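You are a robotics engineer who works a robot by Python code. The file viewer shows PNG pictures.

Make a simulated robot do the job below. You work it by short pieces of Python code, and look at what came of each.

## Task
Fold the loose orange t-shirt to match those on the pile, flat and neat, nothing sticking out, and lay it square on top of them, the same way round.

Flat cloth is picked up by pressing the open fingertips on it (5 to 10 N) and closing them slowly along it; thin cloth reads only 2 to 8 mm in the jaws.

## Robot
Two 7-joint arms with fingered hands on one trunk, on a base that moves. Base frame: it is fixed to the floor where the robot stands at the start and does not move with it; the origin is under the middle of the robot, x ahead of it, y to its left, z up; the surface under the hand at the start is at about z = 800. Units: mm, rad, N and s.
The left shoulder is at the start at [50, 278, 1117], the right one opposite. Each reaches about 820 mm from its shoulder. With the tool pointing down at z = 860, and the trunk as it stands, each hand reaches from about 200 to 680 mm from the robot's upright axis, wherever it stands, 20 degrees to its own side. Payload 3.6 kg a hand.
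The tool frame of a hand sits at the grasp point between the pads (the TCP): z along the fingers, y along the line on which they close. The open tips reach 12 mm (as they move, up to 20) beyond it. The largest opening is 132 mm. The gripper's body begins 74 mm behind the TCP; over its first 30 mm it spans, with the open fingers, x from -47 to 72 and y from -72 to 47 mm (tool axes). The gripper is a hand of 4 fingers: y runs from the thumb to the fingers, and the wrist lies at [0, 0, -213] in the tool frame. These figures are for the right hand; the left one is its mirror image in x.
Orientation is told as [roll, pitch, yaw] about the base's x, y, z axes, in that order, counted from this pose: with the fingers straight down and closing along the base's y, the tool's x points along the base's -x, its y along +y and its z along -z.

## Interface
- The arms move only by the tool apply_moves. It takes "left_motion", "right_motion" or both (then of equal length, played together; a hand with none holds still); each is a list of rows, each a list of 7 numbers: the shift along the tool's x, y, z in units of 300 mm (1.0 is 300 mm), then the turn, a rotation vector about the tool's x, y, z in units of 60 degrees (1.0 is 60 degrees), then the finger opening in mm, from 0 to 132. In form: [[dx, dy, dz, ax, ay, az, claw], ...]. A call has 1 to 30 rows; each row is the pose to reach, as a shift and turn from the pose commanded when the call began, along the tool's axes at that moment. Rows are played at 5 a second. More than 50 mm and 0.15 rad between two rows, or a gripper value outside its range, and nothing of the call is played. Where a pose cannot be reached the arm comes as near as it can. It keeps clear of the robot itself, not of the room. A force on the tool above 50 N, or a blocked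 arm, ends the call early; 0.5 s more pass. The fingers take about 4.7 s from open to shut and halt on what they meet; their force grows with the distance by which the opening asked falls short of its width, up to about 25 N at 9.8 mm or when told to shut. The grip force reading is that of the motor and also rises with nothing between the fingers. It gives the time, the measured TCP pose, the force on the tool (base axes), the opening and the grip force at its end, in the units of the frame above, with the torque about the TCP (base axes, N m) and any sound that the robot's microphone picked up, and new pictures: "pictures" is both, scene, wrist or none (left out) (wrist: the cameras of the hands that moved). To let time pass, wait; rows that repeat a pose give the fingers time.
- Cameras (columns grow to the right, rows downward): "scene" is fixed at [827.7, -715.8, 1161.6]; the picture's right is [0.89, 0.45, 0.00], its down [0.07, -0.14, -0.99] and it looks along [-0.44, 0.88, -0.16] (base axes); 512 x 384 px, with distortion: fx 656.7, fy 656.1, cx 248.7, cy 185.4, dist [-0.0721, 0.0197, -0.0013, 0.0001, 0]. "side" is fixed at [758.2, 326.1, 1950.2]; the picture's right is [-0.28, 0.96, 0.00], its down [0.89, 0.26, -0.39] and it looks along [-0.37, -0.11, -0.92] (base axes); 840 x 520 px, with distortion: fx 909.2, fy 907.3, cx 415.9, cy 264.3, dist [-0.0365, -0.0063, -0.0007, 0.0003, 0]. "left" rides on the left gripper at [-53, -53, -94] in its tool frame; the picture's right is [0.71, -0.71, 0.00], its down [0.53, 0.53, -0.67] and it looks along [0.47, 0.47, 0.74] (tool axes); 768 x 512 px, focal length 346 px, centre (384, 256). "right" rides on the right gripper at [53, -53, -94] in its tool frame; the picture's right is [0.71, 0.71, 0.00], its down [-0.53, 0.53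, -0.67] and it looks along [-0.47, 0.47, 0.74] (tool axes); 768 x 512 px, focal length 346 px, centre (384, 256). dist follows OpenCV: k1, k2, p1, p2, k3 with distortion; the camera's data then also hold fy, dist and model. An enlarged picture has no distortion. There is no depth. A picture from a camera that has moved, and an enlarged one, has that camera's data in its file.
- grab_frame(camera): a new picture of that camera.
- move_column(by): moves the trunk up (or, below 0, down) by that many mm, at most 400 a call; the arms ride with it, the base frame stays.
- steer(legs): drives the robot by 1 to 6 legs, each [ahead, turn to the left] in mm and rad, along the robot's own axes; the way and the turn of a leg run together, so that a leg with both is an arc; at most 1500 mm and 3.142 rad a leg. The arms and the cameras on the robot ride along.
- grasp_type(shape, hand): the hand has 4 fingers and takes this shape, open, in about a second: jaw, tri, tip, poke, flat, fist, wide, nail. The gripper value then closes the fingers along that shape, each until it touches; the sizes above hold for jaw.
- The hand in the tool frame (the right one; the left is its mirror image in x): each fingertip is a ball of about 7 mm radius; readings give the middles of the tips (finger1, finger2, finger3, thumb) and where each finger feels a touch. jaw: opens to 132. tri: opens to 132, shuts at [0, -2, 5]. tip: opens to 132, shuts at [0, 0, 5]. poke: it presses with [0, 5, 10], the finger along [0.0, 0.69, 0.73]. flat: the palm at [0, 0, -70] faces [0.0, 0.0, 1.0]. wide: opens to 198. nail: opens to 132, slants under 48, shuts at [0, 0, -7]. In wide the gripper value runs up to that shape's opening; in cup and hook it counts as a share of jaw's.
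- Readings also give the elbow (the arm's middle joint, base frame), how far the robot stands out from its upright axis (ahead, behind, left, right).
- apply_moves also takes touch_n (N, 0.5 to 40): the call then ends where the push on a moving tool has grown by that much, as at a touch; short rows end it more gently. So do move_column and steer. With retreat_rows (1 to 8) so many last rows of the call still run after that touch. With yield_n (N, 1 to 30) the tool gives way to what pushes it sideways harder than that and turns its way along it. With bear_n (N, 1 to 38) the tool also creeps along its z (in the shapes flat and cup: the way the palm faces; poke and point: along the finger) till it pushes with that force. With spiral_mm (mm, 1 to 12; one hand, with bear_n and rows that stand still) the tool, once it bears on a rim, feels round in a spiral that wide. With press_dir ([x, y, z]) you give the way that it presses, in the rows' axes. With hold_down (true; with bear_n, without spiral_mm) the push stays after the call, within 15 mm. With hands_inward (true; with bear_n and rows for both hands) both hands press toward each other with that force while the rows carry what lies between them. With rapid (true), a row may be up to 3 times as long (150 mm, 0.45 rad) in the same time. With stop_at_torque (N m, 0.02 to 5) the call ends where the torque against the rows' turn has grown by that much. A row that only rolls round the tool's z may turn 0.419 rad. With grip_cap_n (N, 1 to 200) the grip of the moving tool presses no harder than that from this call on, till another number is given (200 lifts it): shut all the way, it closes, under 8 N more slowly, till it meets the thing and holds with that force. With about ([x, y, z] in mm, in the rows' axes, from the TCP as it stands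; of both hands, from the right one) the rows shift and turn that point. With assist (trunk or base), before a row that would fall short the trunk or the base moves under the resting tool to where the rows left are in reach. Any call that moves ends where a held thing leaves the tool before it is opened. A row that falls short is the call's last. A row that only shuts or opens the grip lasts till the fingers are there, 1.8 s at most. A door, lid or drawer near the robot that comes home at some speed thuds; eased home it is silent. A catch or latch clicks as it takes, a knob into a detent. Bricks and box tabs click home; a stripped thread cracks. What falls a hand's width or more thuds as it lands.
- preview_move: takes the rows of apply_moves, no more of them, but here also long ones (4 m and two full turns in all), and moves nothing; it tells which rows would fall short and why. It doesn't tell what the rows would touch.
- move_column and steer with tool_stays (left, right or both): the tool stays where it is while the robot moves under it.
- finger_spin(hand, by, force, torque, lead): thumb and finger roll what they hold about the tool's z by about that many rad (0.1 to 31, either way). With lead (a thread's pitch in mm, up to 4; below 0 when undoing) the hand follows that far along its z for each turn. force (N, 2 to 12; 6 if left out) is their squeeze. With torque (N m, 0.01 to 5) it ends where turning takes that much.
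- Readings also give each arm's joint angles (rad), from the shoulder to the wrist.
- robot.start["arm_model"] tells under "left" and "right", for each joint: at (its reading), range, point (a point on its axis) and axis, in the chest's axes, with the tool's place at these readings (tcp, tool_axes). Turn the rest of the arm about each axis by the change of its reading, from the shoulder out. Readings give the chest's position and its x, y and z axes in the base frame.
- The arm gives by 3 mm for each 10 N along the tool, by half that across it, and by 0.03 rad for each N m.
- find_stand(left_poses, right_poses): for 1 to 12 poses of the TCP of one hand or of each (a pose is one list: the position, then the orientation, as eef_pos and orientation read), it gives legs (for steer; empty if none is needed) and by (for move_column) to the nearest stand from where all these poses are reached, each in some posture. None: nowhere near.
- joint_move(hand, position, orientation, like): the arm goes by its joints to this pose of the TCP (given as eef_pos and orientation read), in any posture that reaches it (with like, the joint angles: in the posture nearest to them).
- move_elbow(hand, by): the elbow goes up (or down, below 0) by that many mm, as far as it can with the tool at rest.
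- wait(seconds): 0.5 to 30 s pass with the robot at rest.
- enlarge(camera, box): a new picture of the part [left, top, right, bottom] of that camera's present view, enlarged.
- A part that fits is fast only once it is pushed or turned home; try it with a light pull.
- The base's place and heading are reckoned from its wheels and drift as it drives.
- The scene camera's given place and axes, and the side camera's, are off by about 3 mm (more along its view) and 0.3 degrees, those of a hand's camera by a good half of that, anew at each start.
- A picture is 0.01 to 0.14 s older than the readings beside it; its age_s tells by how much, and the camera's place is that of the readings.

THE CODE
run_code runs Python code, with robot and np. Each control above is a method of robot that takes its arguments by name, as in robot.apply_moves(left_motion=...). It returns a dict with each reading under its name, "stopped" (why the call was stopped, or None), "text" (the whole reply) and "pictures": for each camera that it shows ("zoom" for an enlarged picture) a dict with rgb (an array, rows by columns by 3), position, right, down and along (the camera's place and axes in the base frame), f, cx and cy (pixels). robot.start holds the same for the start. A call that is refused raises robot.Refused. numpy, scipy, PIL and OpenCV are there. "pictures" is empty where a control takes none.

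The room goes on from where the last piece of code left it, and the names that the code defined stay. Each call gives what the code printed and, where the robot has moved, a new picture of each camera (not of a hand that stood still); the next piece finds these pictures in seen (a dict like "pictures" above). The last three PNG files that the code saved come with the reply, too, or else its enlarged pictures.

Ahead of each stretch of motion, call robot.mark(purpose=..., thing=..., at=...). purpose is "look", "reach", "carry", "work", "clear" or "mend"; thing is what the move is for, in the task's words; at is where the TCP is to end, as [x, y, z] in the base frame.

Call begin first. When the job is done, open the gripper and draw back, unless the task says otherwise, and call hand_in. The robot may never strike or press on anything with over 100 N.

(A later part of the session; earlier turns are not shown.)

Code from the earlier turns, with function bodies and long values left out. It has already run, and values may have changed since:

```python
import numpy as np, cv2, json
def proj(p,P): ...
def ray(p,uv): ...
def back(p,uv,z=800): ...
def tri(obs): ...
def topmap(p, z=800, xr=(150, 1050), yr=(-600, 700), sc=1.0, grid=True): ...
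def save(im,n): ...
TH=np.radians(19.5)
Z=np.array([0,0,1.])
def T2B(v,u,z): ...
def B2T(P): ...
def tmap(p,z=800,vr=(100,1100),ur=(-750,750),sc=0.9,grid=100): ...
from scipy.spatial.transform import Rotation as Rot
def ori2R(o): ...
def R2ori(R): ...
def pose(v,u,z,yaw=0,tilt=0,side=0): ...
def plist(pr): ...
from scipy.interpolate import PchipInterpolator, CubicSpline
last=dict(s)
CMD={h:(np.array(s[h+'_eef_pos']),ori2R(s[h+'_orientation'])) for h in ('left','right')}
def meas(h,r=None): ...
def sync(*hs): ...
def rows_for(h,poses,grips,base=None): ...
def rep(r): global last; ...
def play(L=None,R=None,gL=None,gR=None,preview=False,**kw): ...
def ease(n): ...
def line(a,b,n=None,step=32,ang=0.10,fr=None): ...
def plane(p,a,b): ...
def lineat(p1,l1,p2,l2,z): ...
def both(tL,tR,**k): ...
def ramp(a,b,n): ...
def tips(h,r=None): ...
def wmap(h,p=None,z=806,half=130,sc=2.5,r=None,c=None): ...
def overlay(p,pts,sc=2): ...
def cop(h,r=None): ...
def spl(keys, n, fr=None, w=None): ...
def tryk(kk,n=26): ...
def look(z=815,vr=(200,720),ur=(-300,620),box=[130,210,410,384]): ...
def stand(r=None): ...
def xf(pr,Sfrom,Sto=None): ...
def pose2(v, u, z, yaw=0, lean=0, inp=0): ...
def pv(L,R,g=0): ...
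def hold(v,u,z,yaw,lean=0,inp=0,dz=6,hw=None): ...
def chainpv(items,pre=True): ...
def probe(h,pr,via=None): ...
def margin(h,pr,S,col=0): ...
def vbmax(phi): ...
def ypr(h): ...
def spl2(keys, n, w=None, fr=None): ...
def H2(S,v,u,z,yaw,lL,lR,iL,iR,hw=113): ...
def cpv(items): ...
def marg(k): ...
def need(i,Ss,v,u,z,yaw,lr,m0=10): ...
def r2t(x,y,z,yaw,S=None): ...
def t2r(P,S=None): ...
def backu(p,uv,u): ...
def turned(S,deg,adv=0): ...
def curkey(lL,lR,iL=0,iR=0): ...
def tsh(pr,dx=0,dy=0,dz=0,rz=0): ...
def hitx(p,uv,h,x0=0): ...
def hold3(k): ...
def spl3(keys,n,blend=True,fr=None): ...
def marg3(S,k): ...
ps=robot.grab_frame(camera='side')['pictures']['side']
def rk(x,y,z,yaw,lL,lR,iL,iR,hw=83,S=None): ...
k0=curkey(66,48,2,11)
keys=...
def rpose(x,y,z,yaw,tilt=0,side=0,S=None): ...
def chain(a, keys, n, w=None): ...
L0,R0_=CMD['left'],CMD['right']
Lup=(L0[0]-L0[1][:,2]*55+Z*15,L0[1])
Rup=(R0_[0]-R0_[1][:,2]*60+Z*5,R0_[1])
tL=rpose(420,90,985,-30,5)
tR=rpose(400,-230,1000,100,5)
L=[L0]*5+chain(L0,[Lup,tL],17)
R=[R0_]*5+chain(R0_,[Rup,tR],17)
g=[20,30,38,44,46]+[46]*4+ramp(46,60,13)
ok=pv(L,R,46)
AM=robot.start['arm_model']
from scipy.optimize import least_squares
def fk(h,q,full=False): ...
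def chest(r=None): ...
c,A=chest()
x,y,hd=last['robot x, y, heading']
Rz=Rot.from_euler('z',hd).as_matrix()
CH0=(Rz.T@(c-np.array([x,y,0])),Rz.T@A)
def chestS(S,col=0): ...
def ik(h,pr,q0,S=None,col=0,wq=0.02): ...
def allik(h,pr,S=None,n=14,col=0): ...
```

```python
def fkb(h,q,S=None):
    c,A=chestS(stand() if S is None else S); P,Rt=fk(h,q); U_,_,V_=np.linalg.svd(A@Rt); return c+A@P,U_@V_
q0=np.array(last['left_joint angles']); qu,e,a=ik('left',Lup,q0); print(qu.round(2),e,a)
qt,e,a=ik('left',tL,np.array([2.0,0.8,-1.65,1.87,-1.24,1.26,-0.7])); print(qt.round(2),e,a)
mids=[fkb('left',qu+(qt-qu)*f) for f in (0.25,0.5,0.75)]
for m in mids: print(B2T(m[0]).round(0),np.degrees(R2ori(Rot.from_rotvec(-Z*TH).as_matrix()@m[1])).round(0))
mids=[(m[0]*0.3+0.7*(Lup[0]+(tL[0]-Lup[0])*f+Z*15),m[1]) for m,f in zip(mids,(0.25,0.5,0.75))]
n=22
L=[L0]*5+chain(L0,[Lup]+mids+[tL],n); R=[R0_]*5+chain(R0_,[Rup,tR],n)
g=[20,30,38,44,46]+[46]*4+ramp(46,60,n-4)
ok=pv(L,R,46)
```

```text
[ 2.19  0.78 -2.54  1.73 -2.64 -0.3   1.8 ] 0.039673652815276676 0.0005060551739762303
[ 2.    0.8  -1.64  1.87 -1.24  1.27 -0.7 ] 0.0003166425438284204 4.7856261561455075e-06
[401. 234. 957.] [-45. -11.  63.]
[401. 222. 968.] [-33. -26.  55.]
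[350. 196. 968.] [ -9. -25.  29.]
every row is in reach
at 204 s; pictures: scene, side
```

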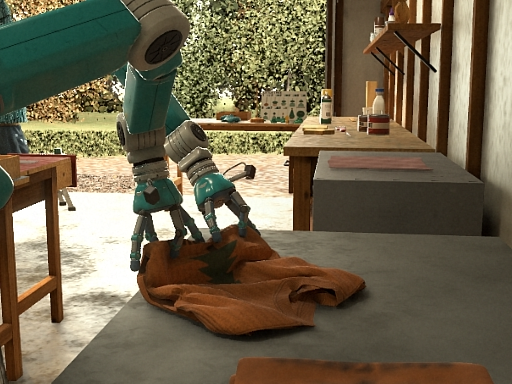

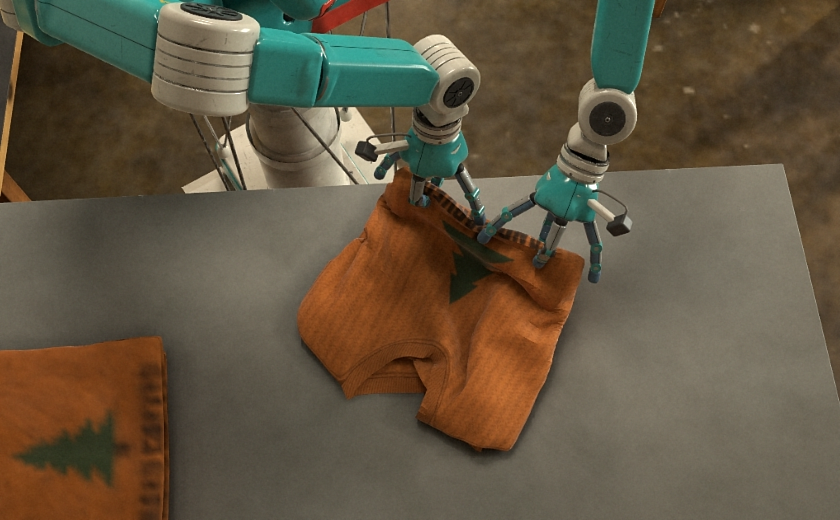

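```python
def fingers(pr,g):
    w=76+20*min(g,66)/66; P,Rm=pr; out=[]
    for a,b in (([w,0,0],[40,0,-90]),([-w,0,0],[-40,0,-90]),([0,g/2+7,3],[0,45,-60]),([0,-g/2-7,3],[0,-45,-60])):
        out+= [P+Rm@(np.array(a)+(np.array(b)-np.array(a))*f) for f in np.linspace(0,1,8)]
    return np.array(out)
def gap(L,R,g):
    from scipy.spatial.distance import cdist
    return [int(cdist(fingers(a,gg),fingers(b,gg)).min()) for a,b,gg in zip(L,R,g)]
adir=(L0[0]-R0_[0]); adir[2]=0; adir/=np.linalg.norm(adir)
Lup=(L0[0]-L0[1][:,2]*35+Z*35+adir*18,L0[1]); Rup=(R0_[0]-R0_[1][:,2]*60+Z*5-adir*30,R0_[1])
L=[L0]*5+chain(L0,[Lup]+mids+[tL],n); R=[R0_]*5+chain(R0_,[Rup,tR],n)
print(gap(L,R,g))
ok=pv(L,R,46) and min(gap(L,R,g))>21
if ok:
    robot.mark(purpose='clear',thing='orange t-shirt',at=[float(x) for x in tL[0]])
    r=play(L,R,g,g)
    if not r['stopped']:
        robot.mark(purpose='reach',thing='shoulder of the orange t-shirt',at=[float(x) for x in T2B(467,22,985)])
        r=robot.steer(legs=[[122,float(np.radians(-28.5))]]); rep(r); sync(); print(stand())
    look(z=820,vr=(150,720),ur=(-300,450),box=[110,215,390,384])
```

```text
[16, 14, 13, 14, 13, 18, 25, 37, 43, 45, 44, 46, 50, 57, 63, 70, 79, 91, 105, 115, 120, 129, 140, 152, 166, 180, 192]
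every row is in reach
at 204 s; pictures: scene, side
```

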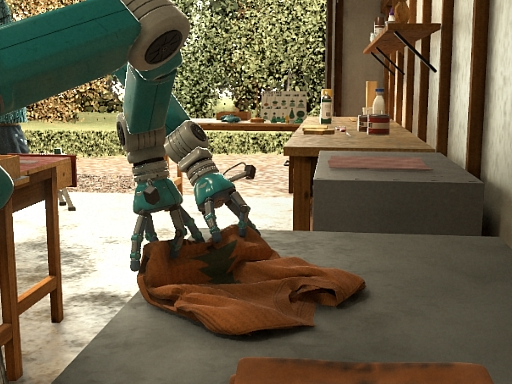

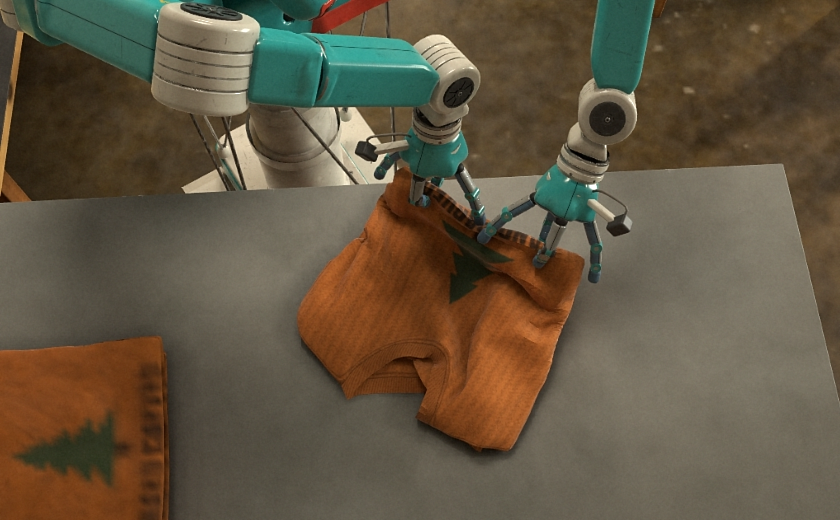

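```python
cdir=np.cross(adir,Z)
L1=(L0[0]+adir*12+cdir*6,L0[1]); R1=(R0_[0]-adir*14-cdir*4,R0_[1])
Lup=(L0[0]-L0[1][:,2]*30+Z*38+adir*24+cdir*4,L0[1]); Rup=(R0_[0]-R0_[1][:,2]*60+Z*5-adir*38,R0_[1])
f5=np.array([.2,.4,.6,.8,1])
L=line(L0,L1,fr=f5)+chain(L1,[Lup]+mids+[tL],n); R=line(R0_,R1,fr=f5)+chain(R1,[Rup,tR],n)
print(B2T(cdir),gap(L,R,g))
ok=pv(L,R,46) and min(gap(L,R,g))>=16
if ok:
    robot.mark(purpose='clear',thing='orange t-shirt',at=[float(x) for x in tL[0]])
    r=play(L,R,g,g)
    if not r['stopped']:
        robot.mark(purpose='reach',thing='shoulder of the orange t-shirt',at=[float(x) for x in T2B(467,22,985)])
        r=robot.steer(legs=[[122,float(np.radians(-28.5))]]); rep(r); sync(); print(stand())
    look(z=820,vr=(150,720),ur=(-300,450),box=[110,215,390,384])
```

```text
[ 0.82621357 -0.56335702  0.        ] [21, 22, 24, 27, 31, 38, 46, 54, 58, 57, 54, 52, 55, 61, 66, 73, 81, 92, 107, 115, 121, 129, 140, 153, 167, 180, 192]
every row is in reach
t 210.1 stopped None
  left vuz [262.  156.5 984.2] ori_t [ 2.6 -4.3 -2.3] F [-0.2  0.3  0. ] w 58.0 gf 0.1 q [ 2.29  0.73 -2.01  1.87 -1.    1.   -0.84] elb [  37.  298. 1331.]
  right vuz [ 393.  -135.8  999.4] ori_t [ -5.1   0.7 127.6] F [ 0.2  0.  -0.4] w 58.3 gf 0.0 q [ 2.02  1.26 -1.72  2.12 -1.25  1.29  1.  ] elb [ 367. -429. 1271.]
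   left joints allow a turn about the tool's z of: [2.269, -4.363] | right joints allow a turn about the tool's z of: [2.094, -4.014] | robot x, y, heading: [-24.7, -133.8, 0.824]
t 212.3 stopped None
  left vuz [473.1  19.2 985.5] ori_t [  2.6  -4.4 -30. ] F [ 0.1 -0.3 -0.3] w 58.0 gf 0.1 q [ 2.29  0.73 -2.    1.87 -1.    1.   -0.84] elb [ 339.  249. 1332.]
  right vuz [ 452.3 -300.9 1000.2] ori_t [-5.1  0.8 99.7] F [-0.1  0.1 -0.5] w 58.3 gf 0.0 q [ 2.02  1.26 -1.72  2.13 -1.25  1.29  1.  ] elb [ 292. -548. 1271.]
   robot x, y, heading: [72.6, -45.6, 0.338]
[ 53.21417947 -67.21882997  -0.13402652]
at 212 s; pictures: scene, right, left, side, m.png, z.png
```

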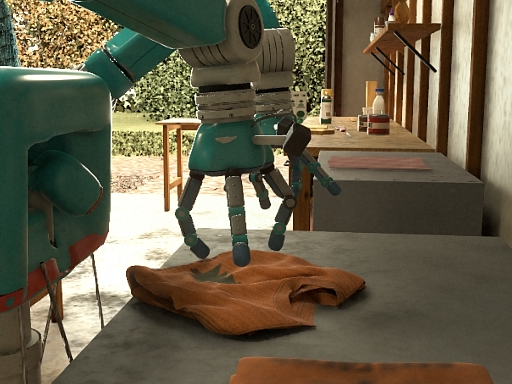

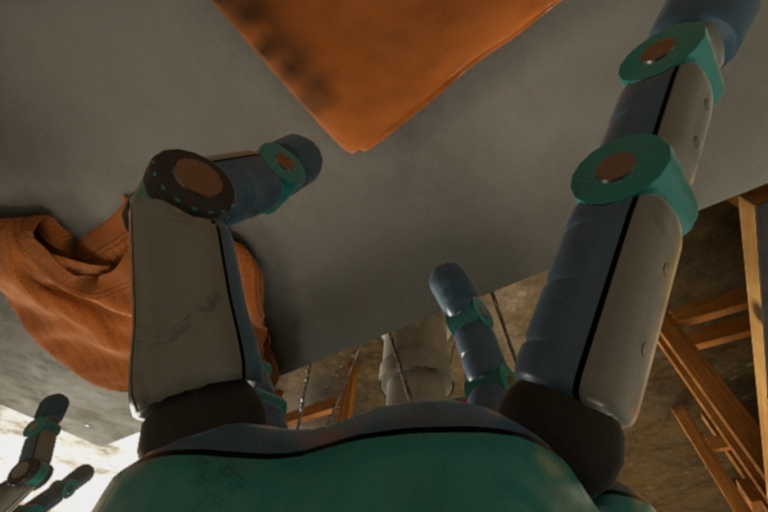

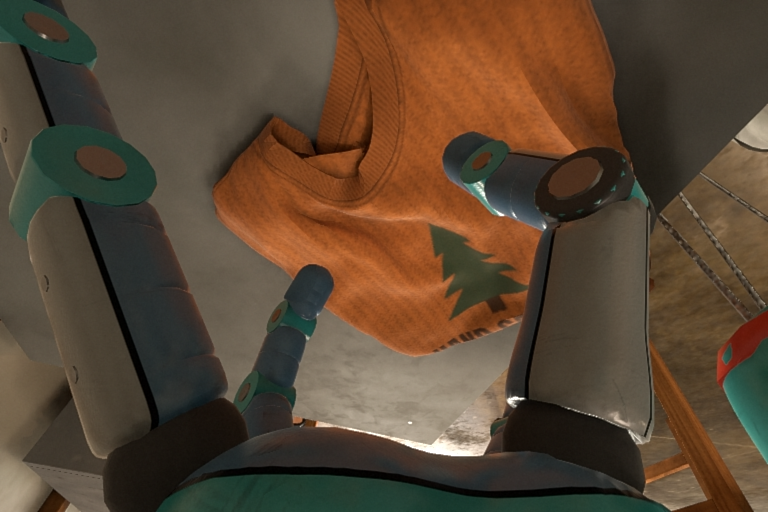

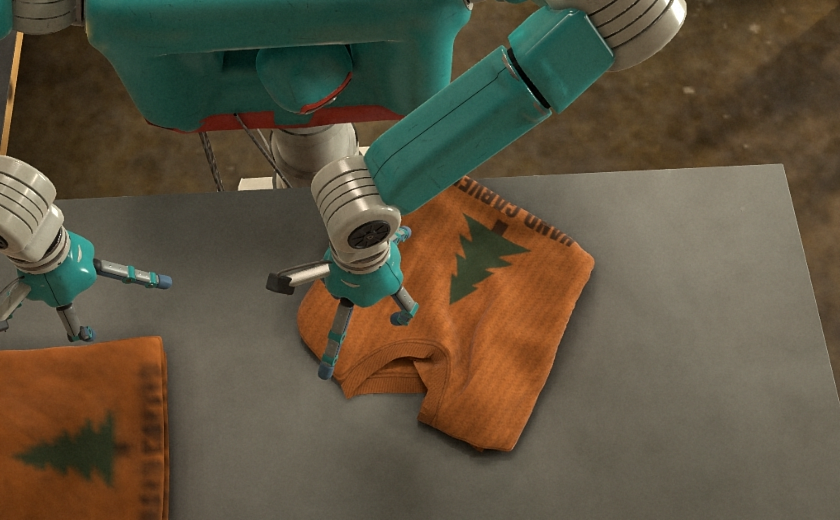

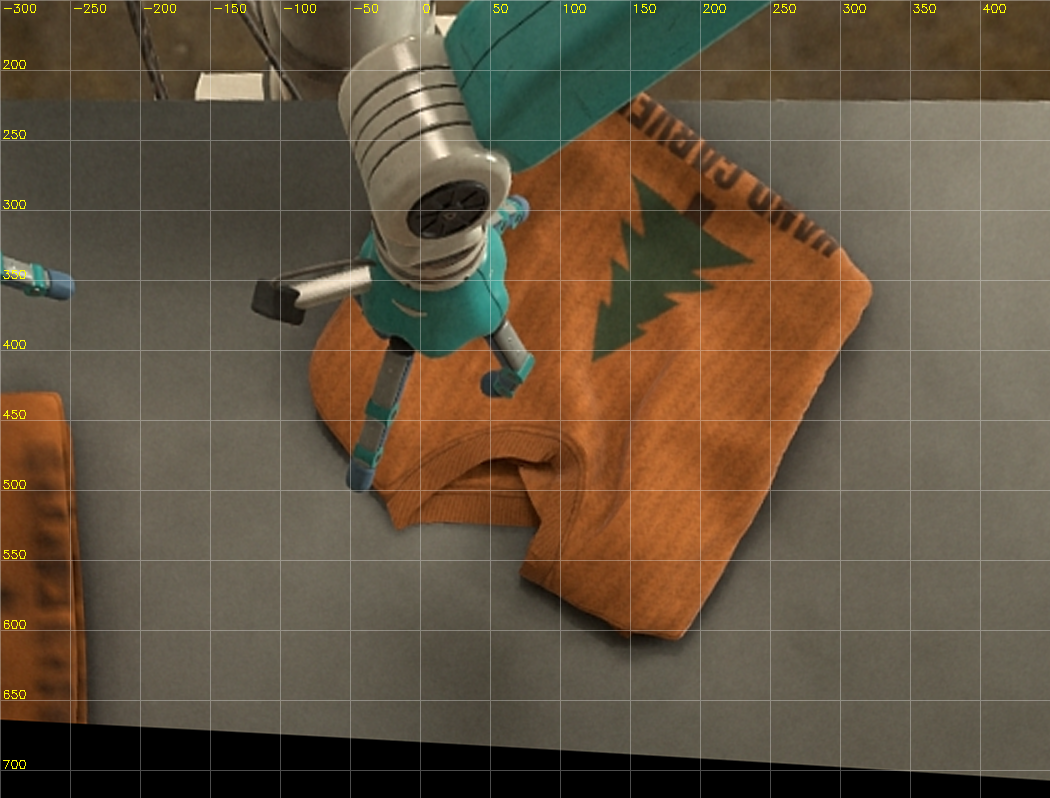

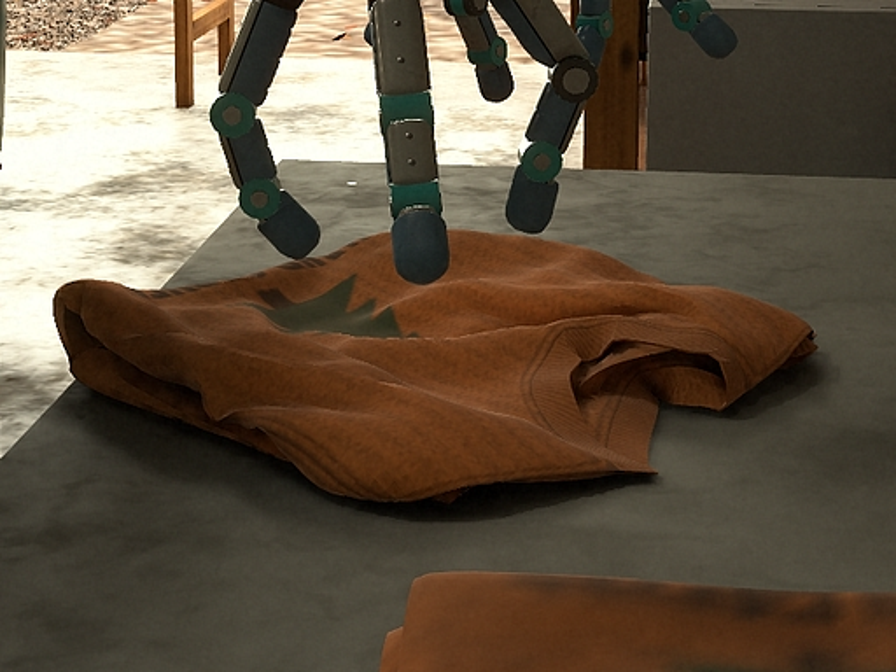

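```python
z1=robot.enlarge(camera='scene',box=[180,290,330,350])['pictures']['zoom']; print(z1['rgb'].shape,z1['f'])
im=np.clip((z1['rgb']/255.)**0.6*255,0,255).astype(np.uint8); save(cv2.resize(im,None,fx=2,fy=2,interpolation=cv2.INTER_CUBIC),'z.png')
save(tmap(seen['right'],z=812,vr=(330,620),ur=(-140,150),sc=2.5,grid=50),'a.png')
save(tmap(ps if False else seen['side'],z=812,vr=(330,620),ur=(-140,150),sc=2.5,grid=50),'b.png')
```

```text
(384, 512, 3) 2227.3
at 212 s; pictures: z.png, a.png, b.png
```

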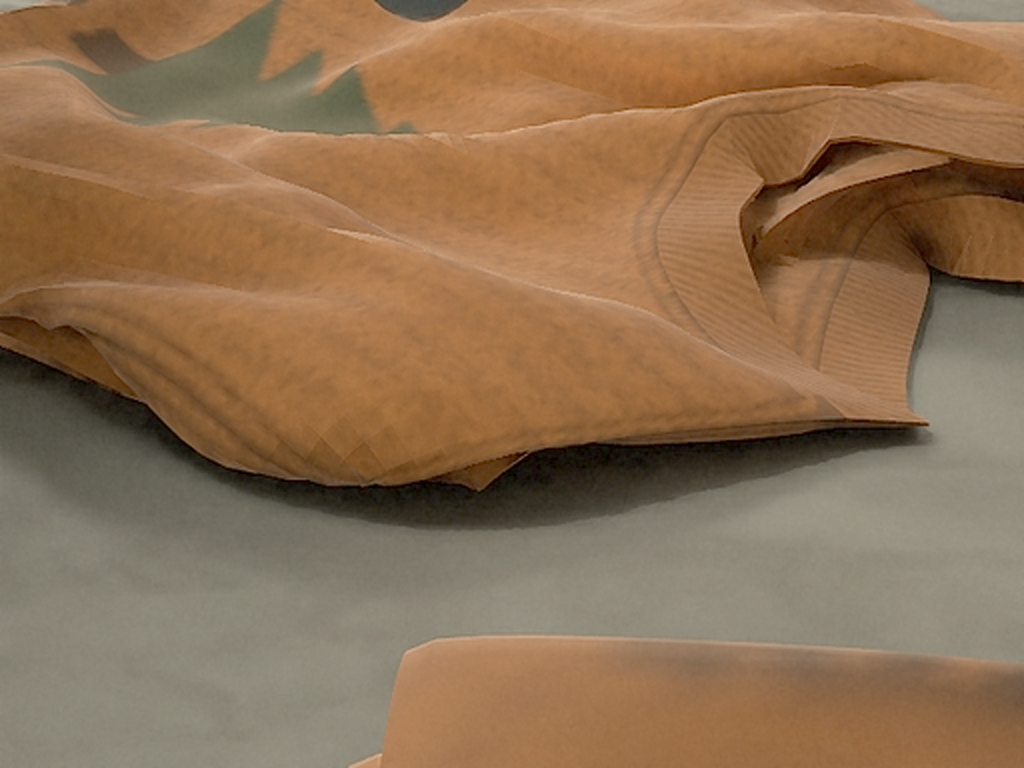

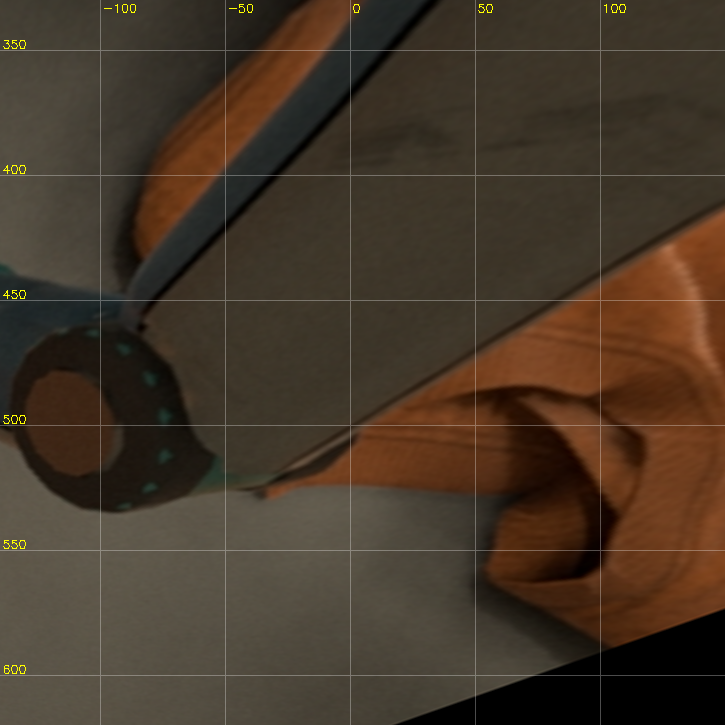

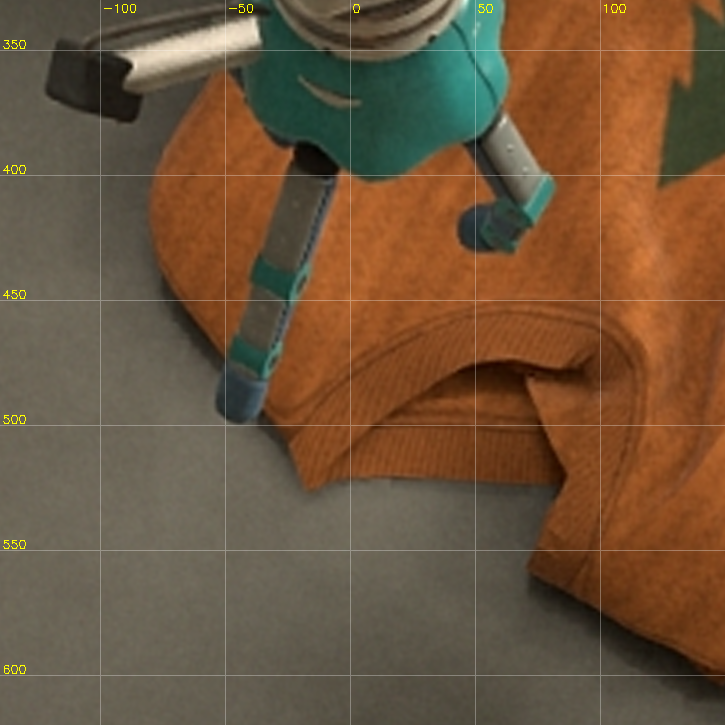

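```python
for uv,z in (((482,490),803),((525,455),808),((0,345),805),((135,398),805),((927,424),812),((370,485),815),((930,270),805)):
    print(uv,B2T(back(z1,np.array([uv])/2.,z)).round(0))
pl=robot.grab_frame(camera='left')['pictures']['left']
save(tmap(pl,z=822,vr=(180,680),ur=(-120,380),sc=1.8,grid=50),'a.png')
z2=robot.enlarge(camera='scene',box=[120,255,250,350])['pictures']['zoom']
im=np.clip((z2['rgb']/255.)**0.55*255,0,255).astype(np.uint8); save(cv2.resize(im,None,fx=2,fy=2,interpolation=cv2.INTER_CUBIC),'z.png')
z3=robot.enlarge(camera='scene',box=[270,255,380,335])['pictures']['zoom']
im=np.clip((z3['rgb']/255.)**0.55*255,0,255).astype(np.uint8); save(cv2.resize(im,None,fx=2,fy=2,interpolation=cv2.INTER_CUBIC),'b.png')
```

```text
(482, 490) [432. -72. 803.]
(525, 455) [440. -64. 808.]
(0, 345) [313.  -6. 805.]
(135, 398) [350. -34. 805.]
(927, 424) [524. -46. 812.]
(370, 485) [ 413. -102.  815.]
(930, 270) [521.  72. 805.]
at 212 s; pictures: a.png, z.png, b.png
```

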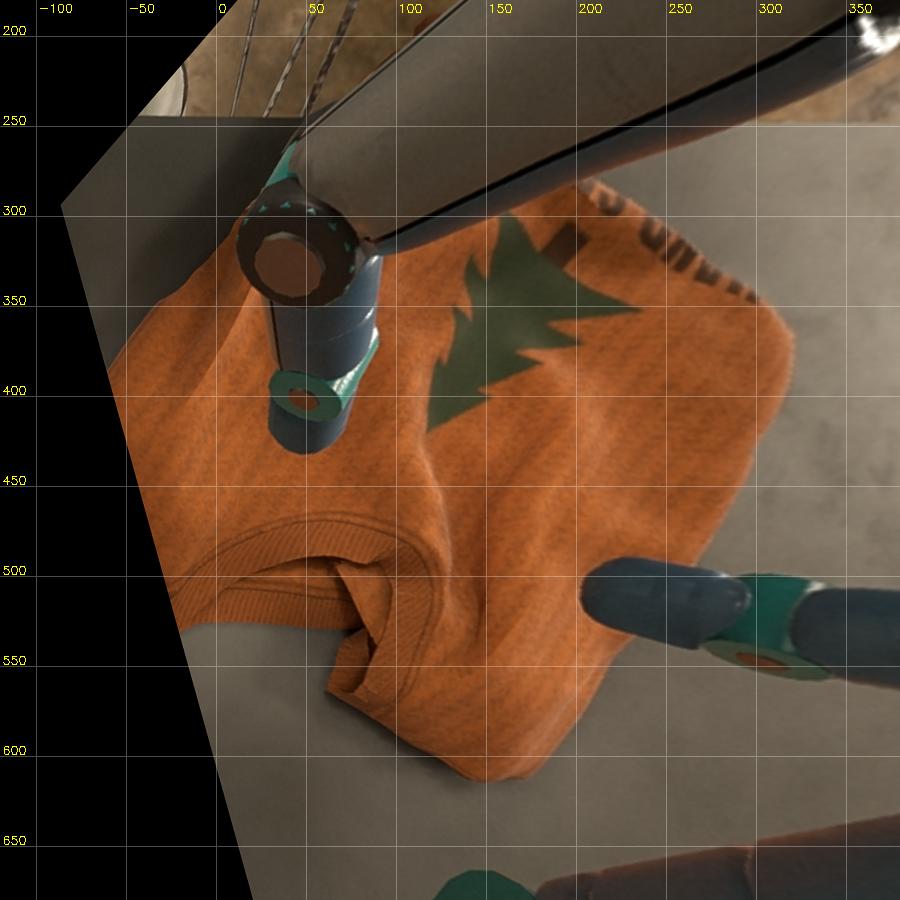

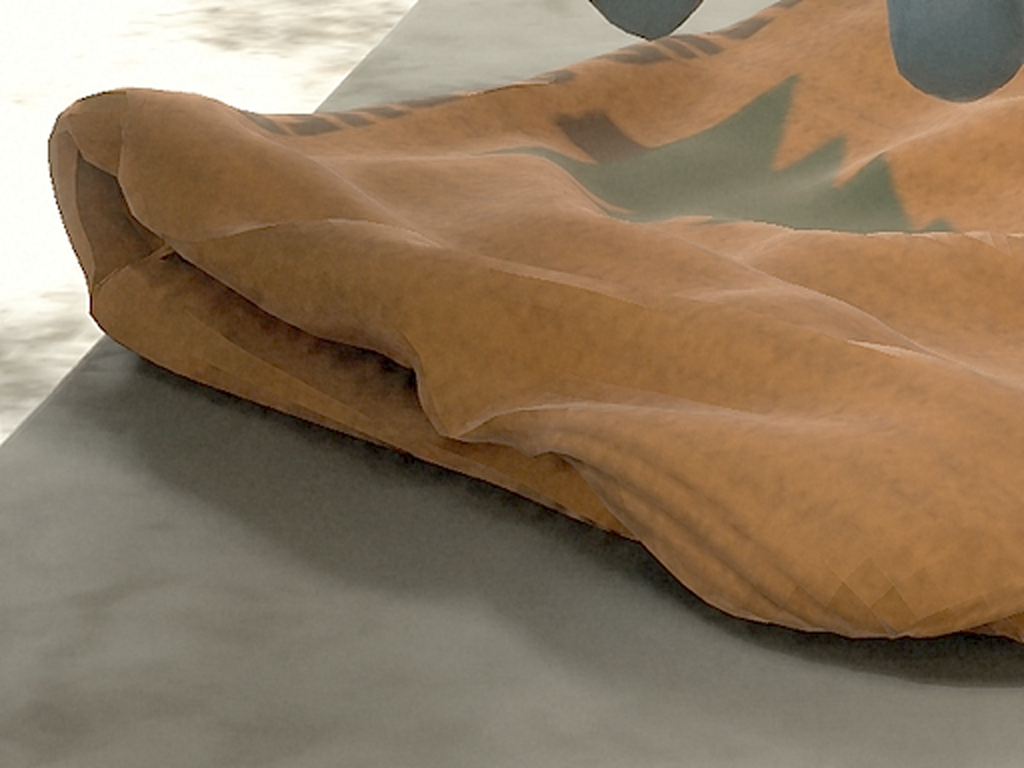

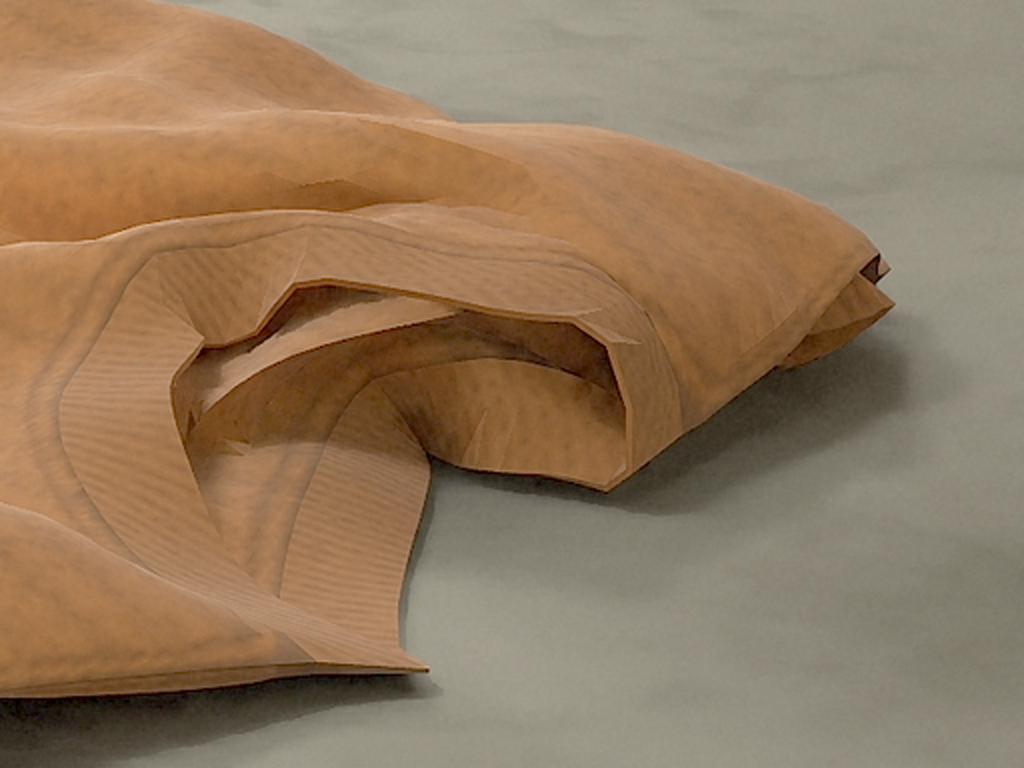

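```python
psn=robot.grab_frame(camera='side')['pictures']['side']
uvs=proj(psn,T2B(525,-15,812)); X,e=tri([(psn,uvs),(z1,np.array([927,424])/2.)]); print(B2T(X).round(1),e)
tgt=pose(502,-12,858,-34)
L=line(CMD['left'],tgt,8)
robot.mark(purpose='reach',thing='collar of the orange t-shirt',at=[float(x) for x in T2B(502,-12,810)])
r=play(L,None,ramp(60,50,8),pictures='wrist')
im=wmap('left',r['pictures']['left'],z=818,half=90,sc=4); save(im,'w.png')
```

```text
[522.5 -15.7 800.5] [array([-0. ,  0.4]), array([-1.3, -0.5])]
t 214.3 stopped None
  left vuz [501.8 -12.6 857.8] ori_t [ -0.1  -0.1 -34.3] F [-0.1  0.1 -0.3] w 49.0 gf 0.0 q [ 2.01  0.49 -2.04  1.62 -1.07  0.9  -0.95] elb [ 397.  200. 1240.]
  right vuz [ 452.1 -301.4 1000.2] ori_t [-5.1  0.8 99.6] F [-0.  -0.1 -0.7] w 58.3 gf 0.1 q [ 2.02  1.26 -1.72  2.12 -1.25  1.29  1.  ] elb [ 292. -549. 1271.]
   left joints allow a turn about the tool's z of: [2.094, -2.618] | robot x, y, heading: [72.6, -45.6, 0.338]
at 214 s; pictures: scene, left, side, w.png
```

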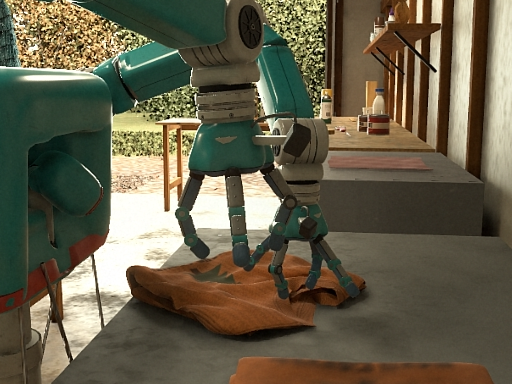

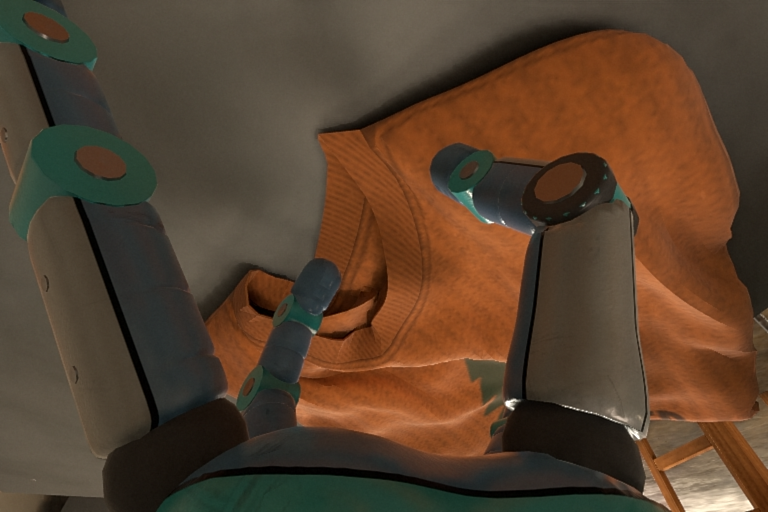

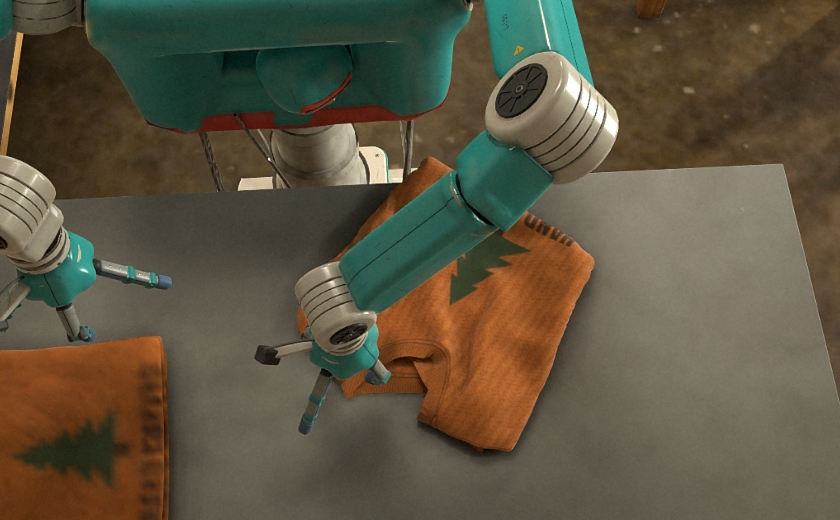

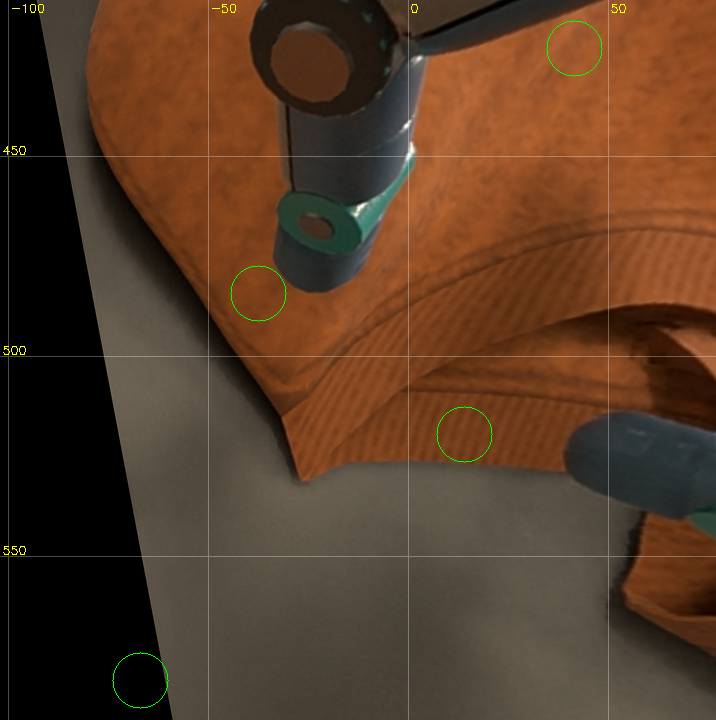

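```python
tgt=pose(500.5,-11,812,-34)
r=play(line(CMD['left'],tgt,5),None,50)
g=[50,50,50]+ramp(50,0,12)+[0,0,0]
robot.mark(purpose='work',thing='collar of the orange t-shirt',at=[float(x) for x in T2B(500,-11,808)])
r=play([CMD['left']]*len(g),None,g,bear_n=7,pictures='wrist')
print(last['left_fingertips'])
```

```text
t 215.7 stopped None
  left vuz [500.2 -11.7 811.8] ori_t [ -0.1  -0.1 -34.3] F [-0.3 -0.1 -0.2] w 48.7 gf 0.1 q [ 1.93  0.44 -2.08  1.59 -1.13  0.83 -0.91] elb [ 406.  192. 1211.]
  right vuz [ 452.2 -301.3 1000.1] ori_t [-5.1  0.8 99.7] F [ 0.   0.1 -0.8] w 58.3 gf 0.1 q [ 2.02  1.26 -1.72  2.12 -1.25  1.29  1.  ] elb [ 292. -549. 1271.]
   left joints allow a turn about the tool's z of: [2.094, -2.269] | robot x, y, heading: [72.6, -45.6, 0.338]
t 222.3 stopped None
  left vuz [500.4 -11.5 804.8] ori_t [ -0.2   0.2 -34.3] F [-2.   0.5  6.7] w 15.1 gf 24.8 q [ 1.91  0.43 -2.08  1.58 -1.14  0.83 -0.92] elb [ 407.  191. 1204.]
  right vuz [ 451.8 -301.  1000.4] ori_t [-5.1  0.8 99.7] F [ 0.1 -0.1 -0.8] w 58.3 gf 0.0 q [ 2.02  1.26 -1.72  2.12 -1.25  1.29  1.  ] elb [ 292. -548. 1271.]
   left joints allow a turn about the tool's z of: [2.094, -2.443] | robot x, y, heading: [72.6, -45.6, 0.338]
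[[-76.1, 0.3, 4.5], [0.3, 5.4, 0.2], [87.2, 0.4, -3.6], [0.6, -8.2, 1.6]]
at 222 s; pictures: scene, left, side
```

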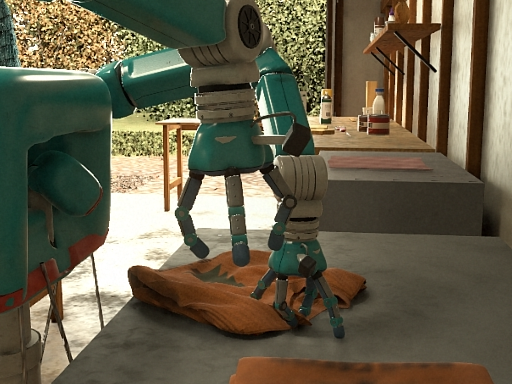

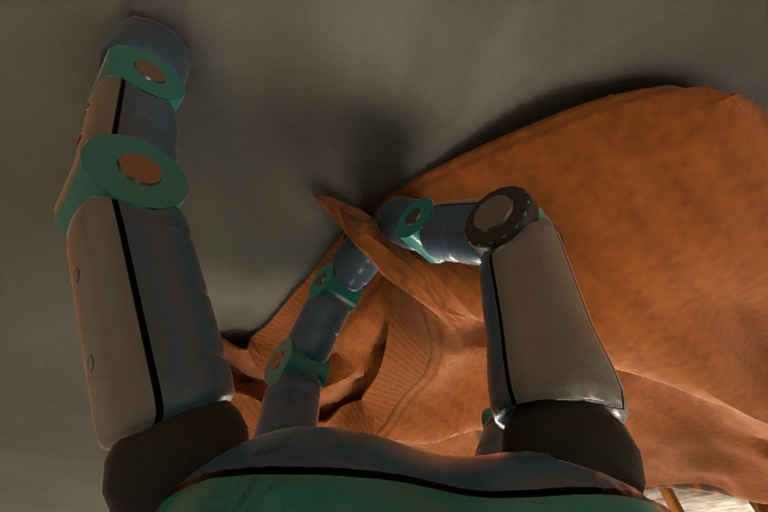

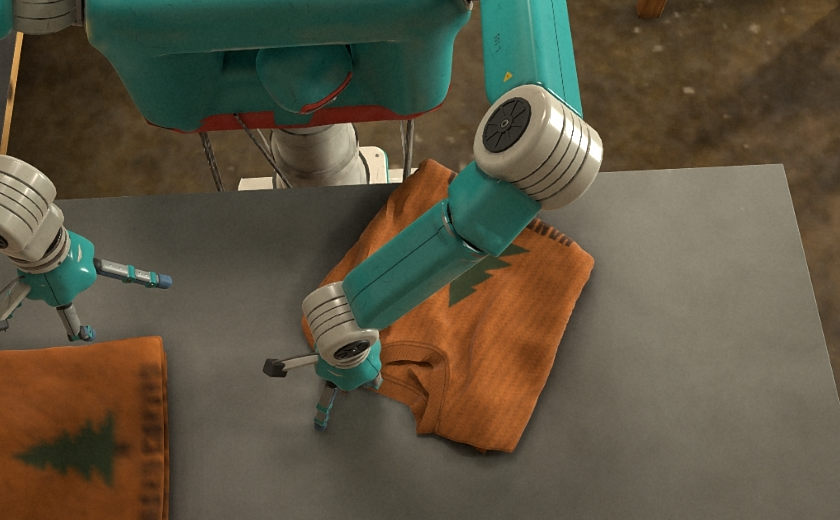

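```python
keys=[pose(490,-2,880,-30,0),pose(435,85,1035,5,10),pose(365,255,1090,60,20)]
L=chain(CMD['left'],keys,20)
if pv(L,None,0):
    robot.mark(purpose='mend',thing='orange t-shirt, opened for refolding',at=[float(x) for x in L[-1][0]])
    r=play(L,None,0)
    look(z=812,vr=(150,720),ur=(-300,450),box=[110,170,390,384])
```

```text
every row is in reach
t 226.7 stopped None
  left vuz [ 361.9  254.2 1087.1] ori_t [-17.8  -9.9  62. ] F [ 0.1  0.5 -0.6] w 14.5 gf 24.7 q [ 2.65  1.85 -2.02  2.49 -1.24  1.47  0.56] elb [ 128.  493. 1252.]
  right vuz [ 452.  -300.8 1000.4] ori_t [-5.1  0.8 99.7] F [-0.1  0.  -0.4] w 58.3 gf 0.1 q [ 2.02  1.26 -1.72  2.13 -1.25  1.29  1.  ] elb [ 292. -548. 1272.]
   left joints allow a turn about the tool's z of: [3.491, -2.443] | robot x, y, heading: [72.6, -45.6, 0.338]
at 227 s; pictures: scene, left, side, m.png, z.png
```

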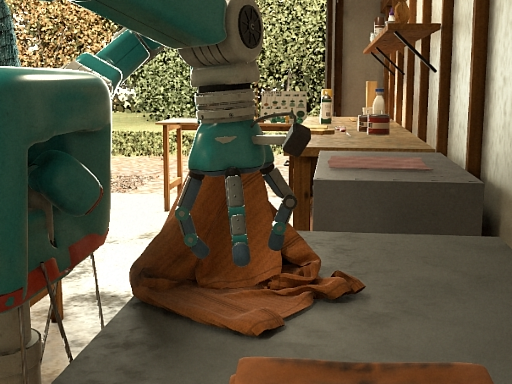

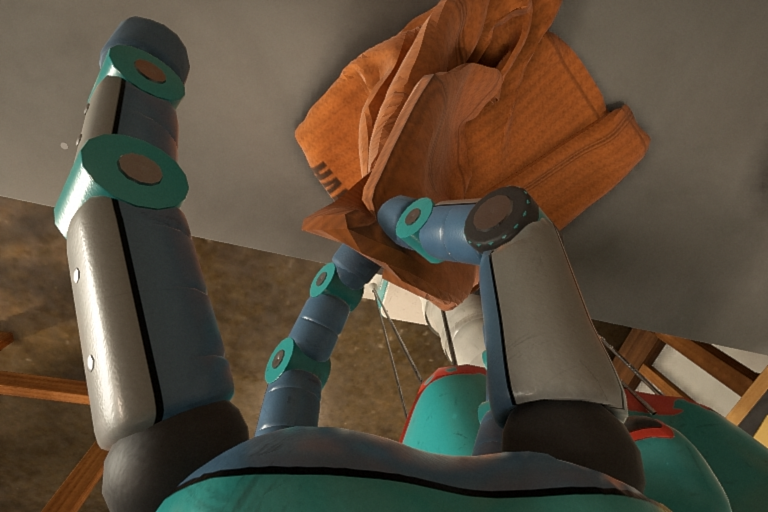

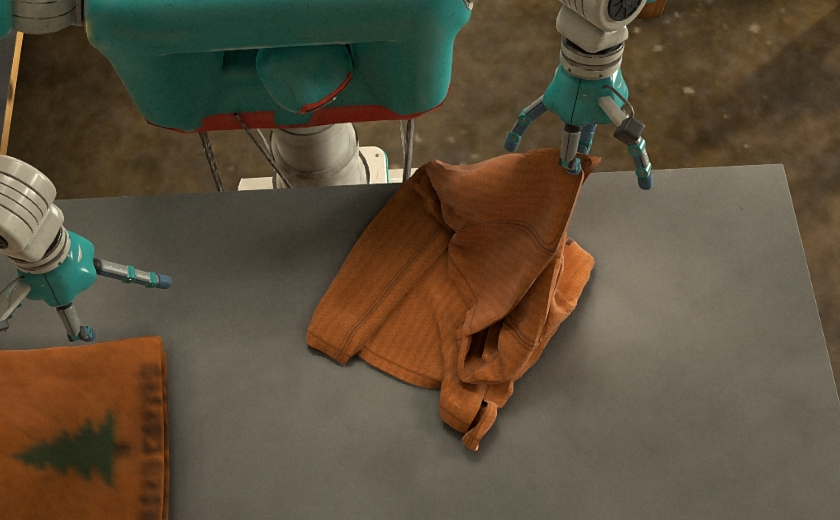

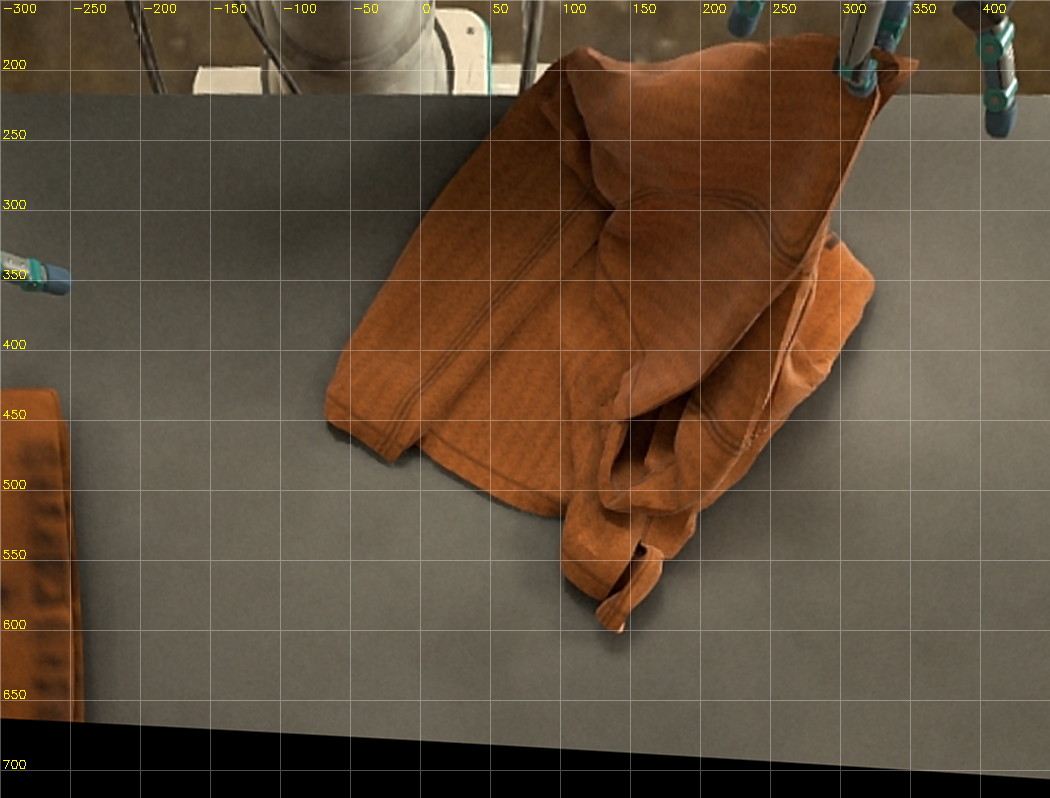

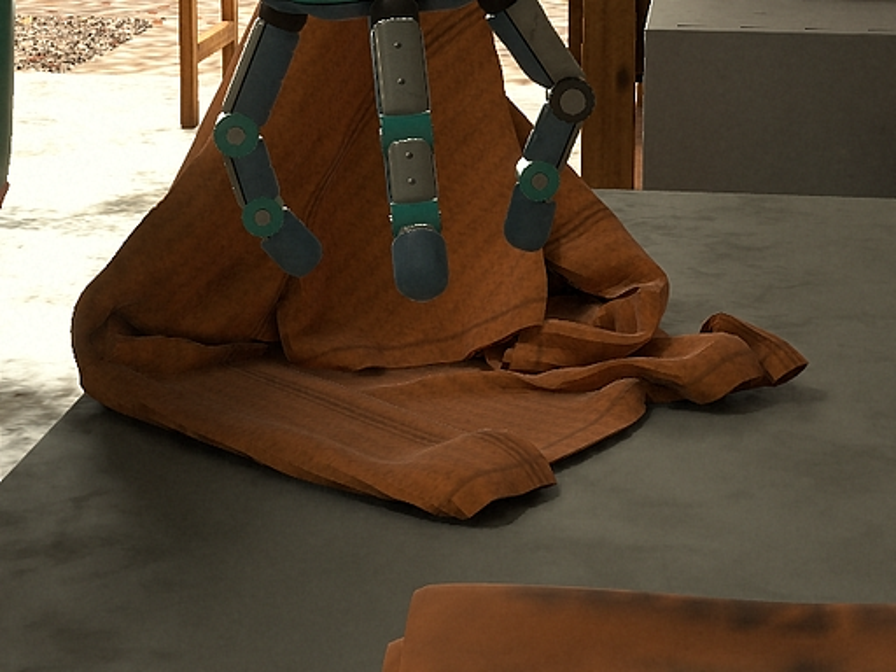

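```python
R=chain(CMD['right'],[pose(450,-130,930,130),pose(444,-27,858,146)],14)
if pv(None,R,50):
    robot.mark(purpose='reach',thing='hem of the orange t-shirt',at=[float(x) for x in T2B(444,-27,816)])
    r=play(None,R,None,ramp(60,52,14),pictures='wrist')
    im=wmap('right',r['pictures']['right'],z=820,half=90,sc=4); save(im,'w.png')
```

```text
every row is in reach
t 230.7 stopped None
  left vuz [ 362.1  253.9 1087.3] ori_t [-17.6 -10.   61.9] F [ 0.5  0.8 -0.7] w 14.5 gf 24.9 q [ 2.65  1.84 -2.02  2.48 -1.23  1.47  0.55] elb [ 129.  492. 1252.]
  right vuz [443.6 -26.8 858. ] ori_t [2.00e-01 1.00e-01 1.46e+02] F [-0.2 -0.2 -0.4] w 50.2 gf 0.1 q [ 1.82  0.3  -1.66  1.55 -1.35  1.19  0.57] elb [ 408. -294. 1175.]
   right joints allow a turn about the tool's z of: [2.618, -3.491] | robot x, y, heading: [72.6, -45.6, 0.338]
at 231 s; pictures: scene, right, side, w.png
```

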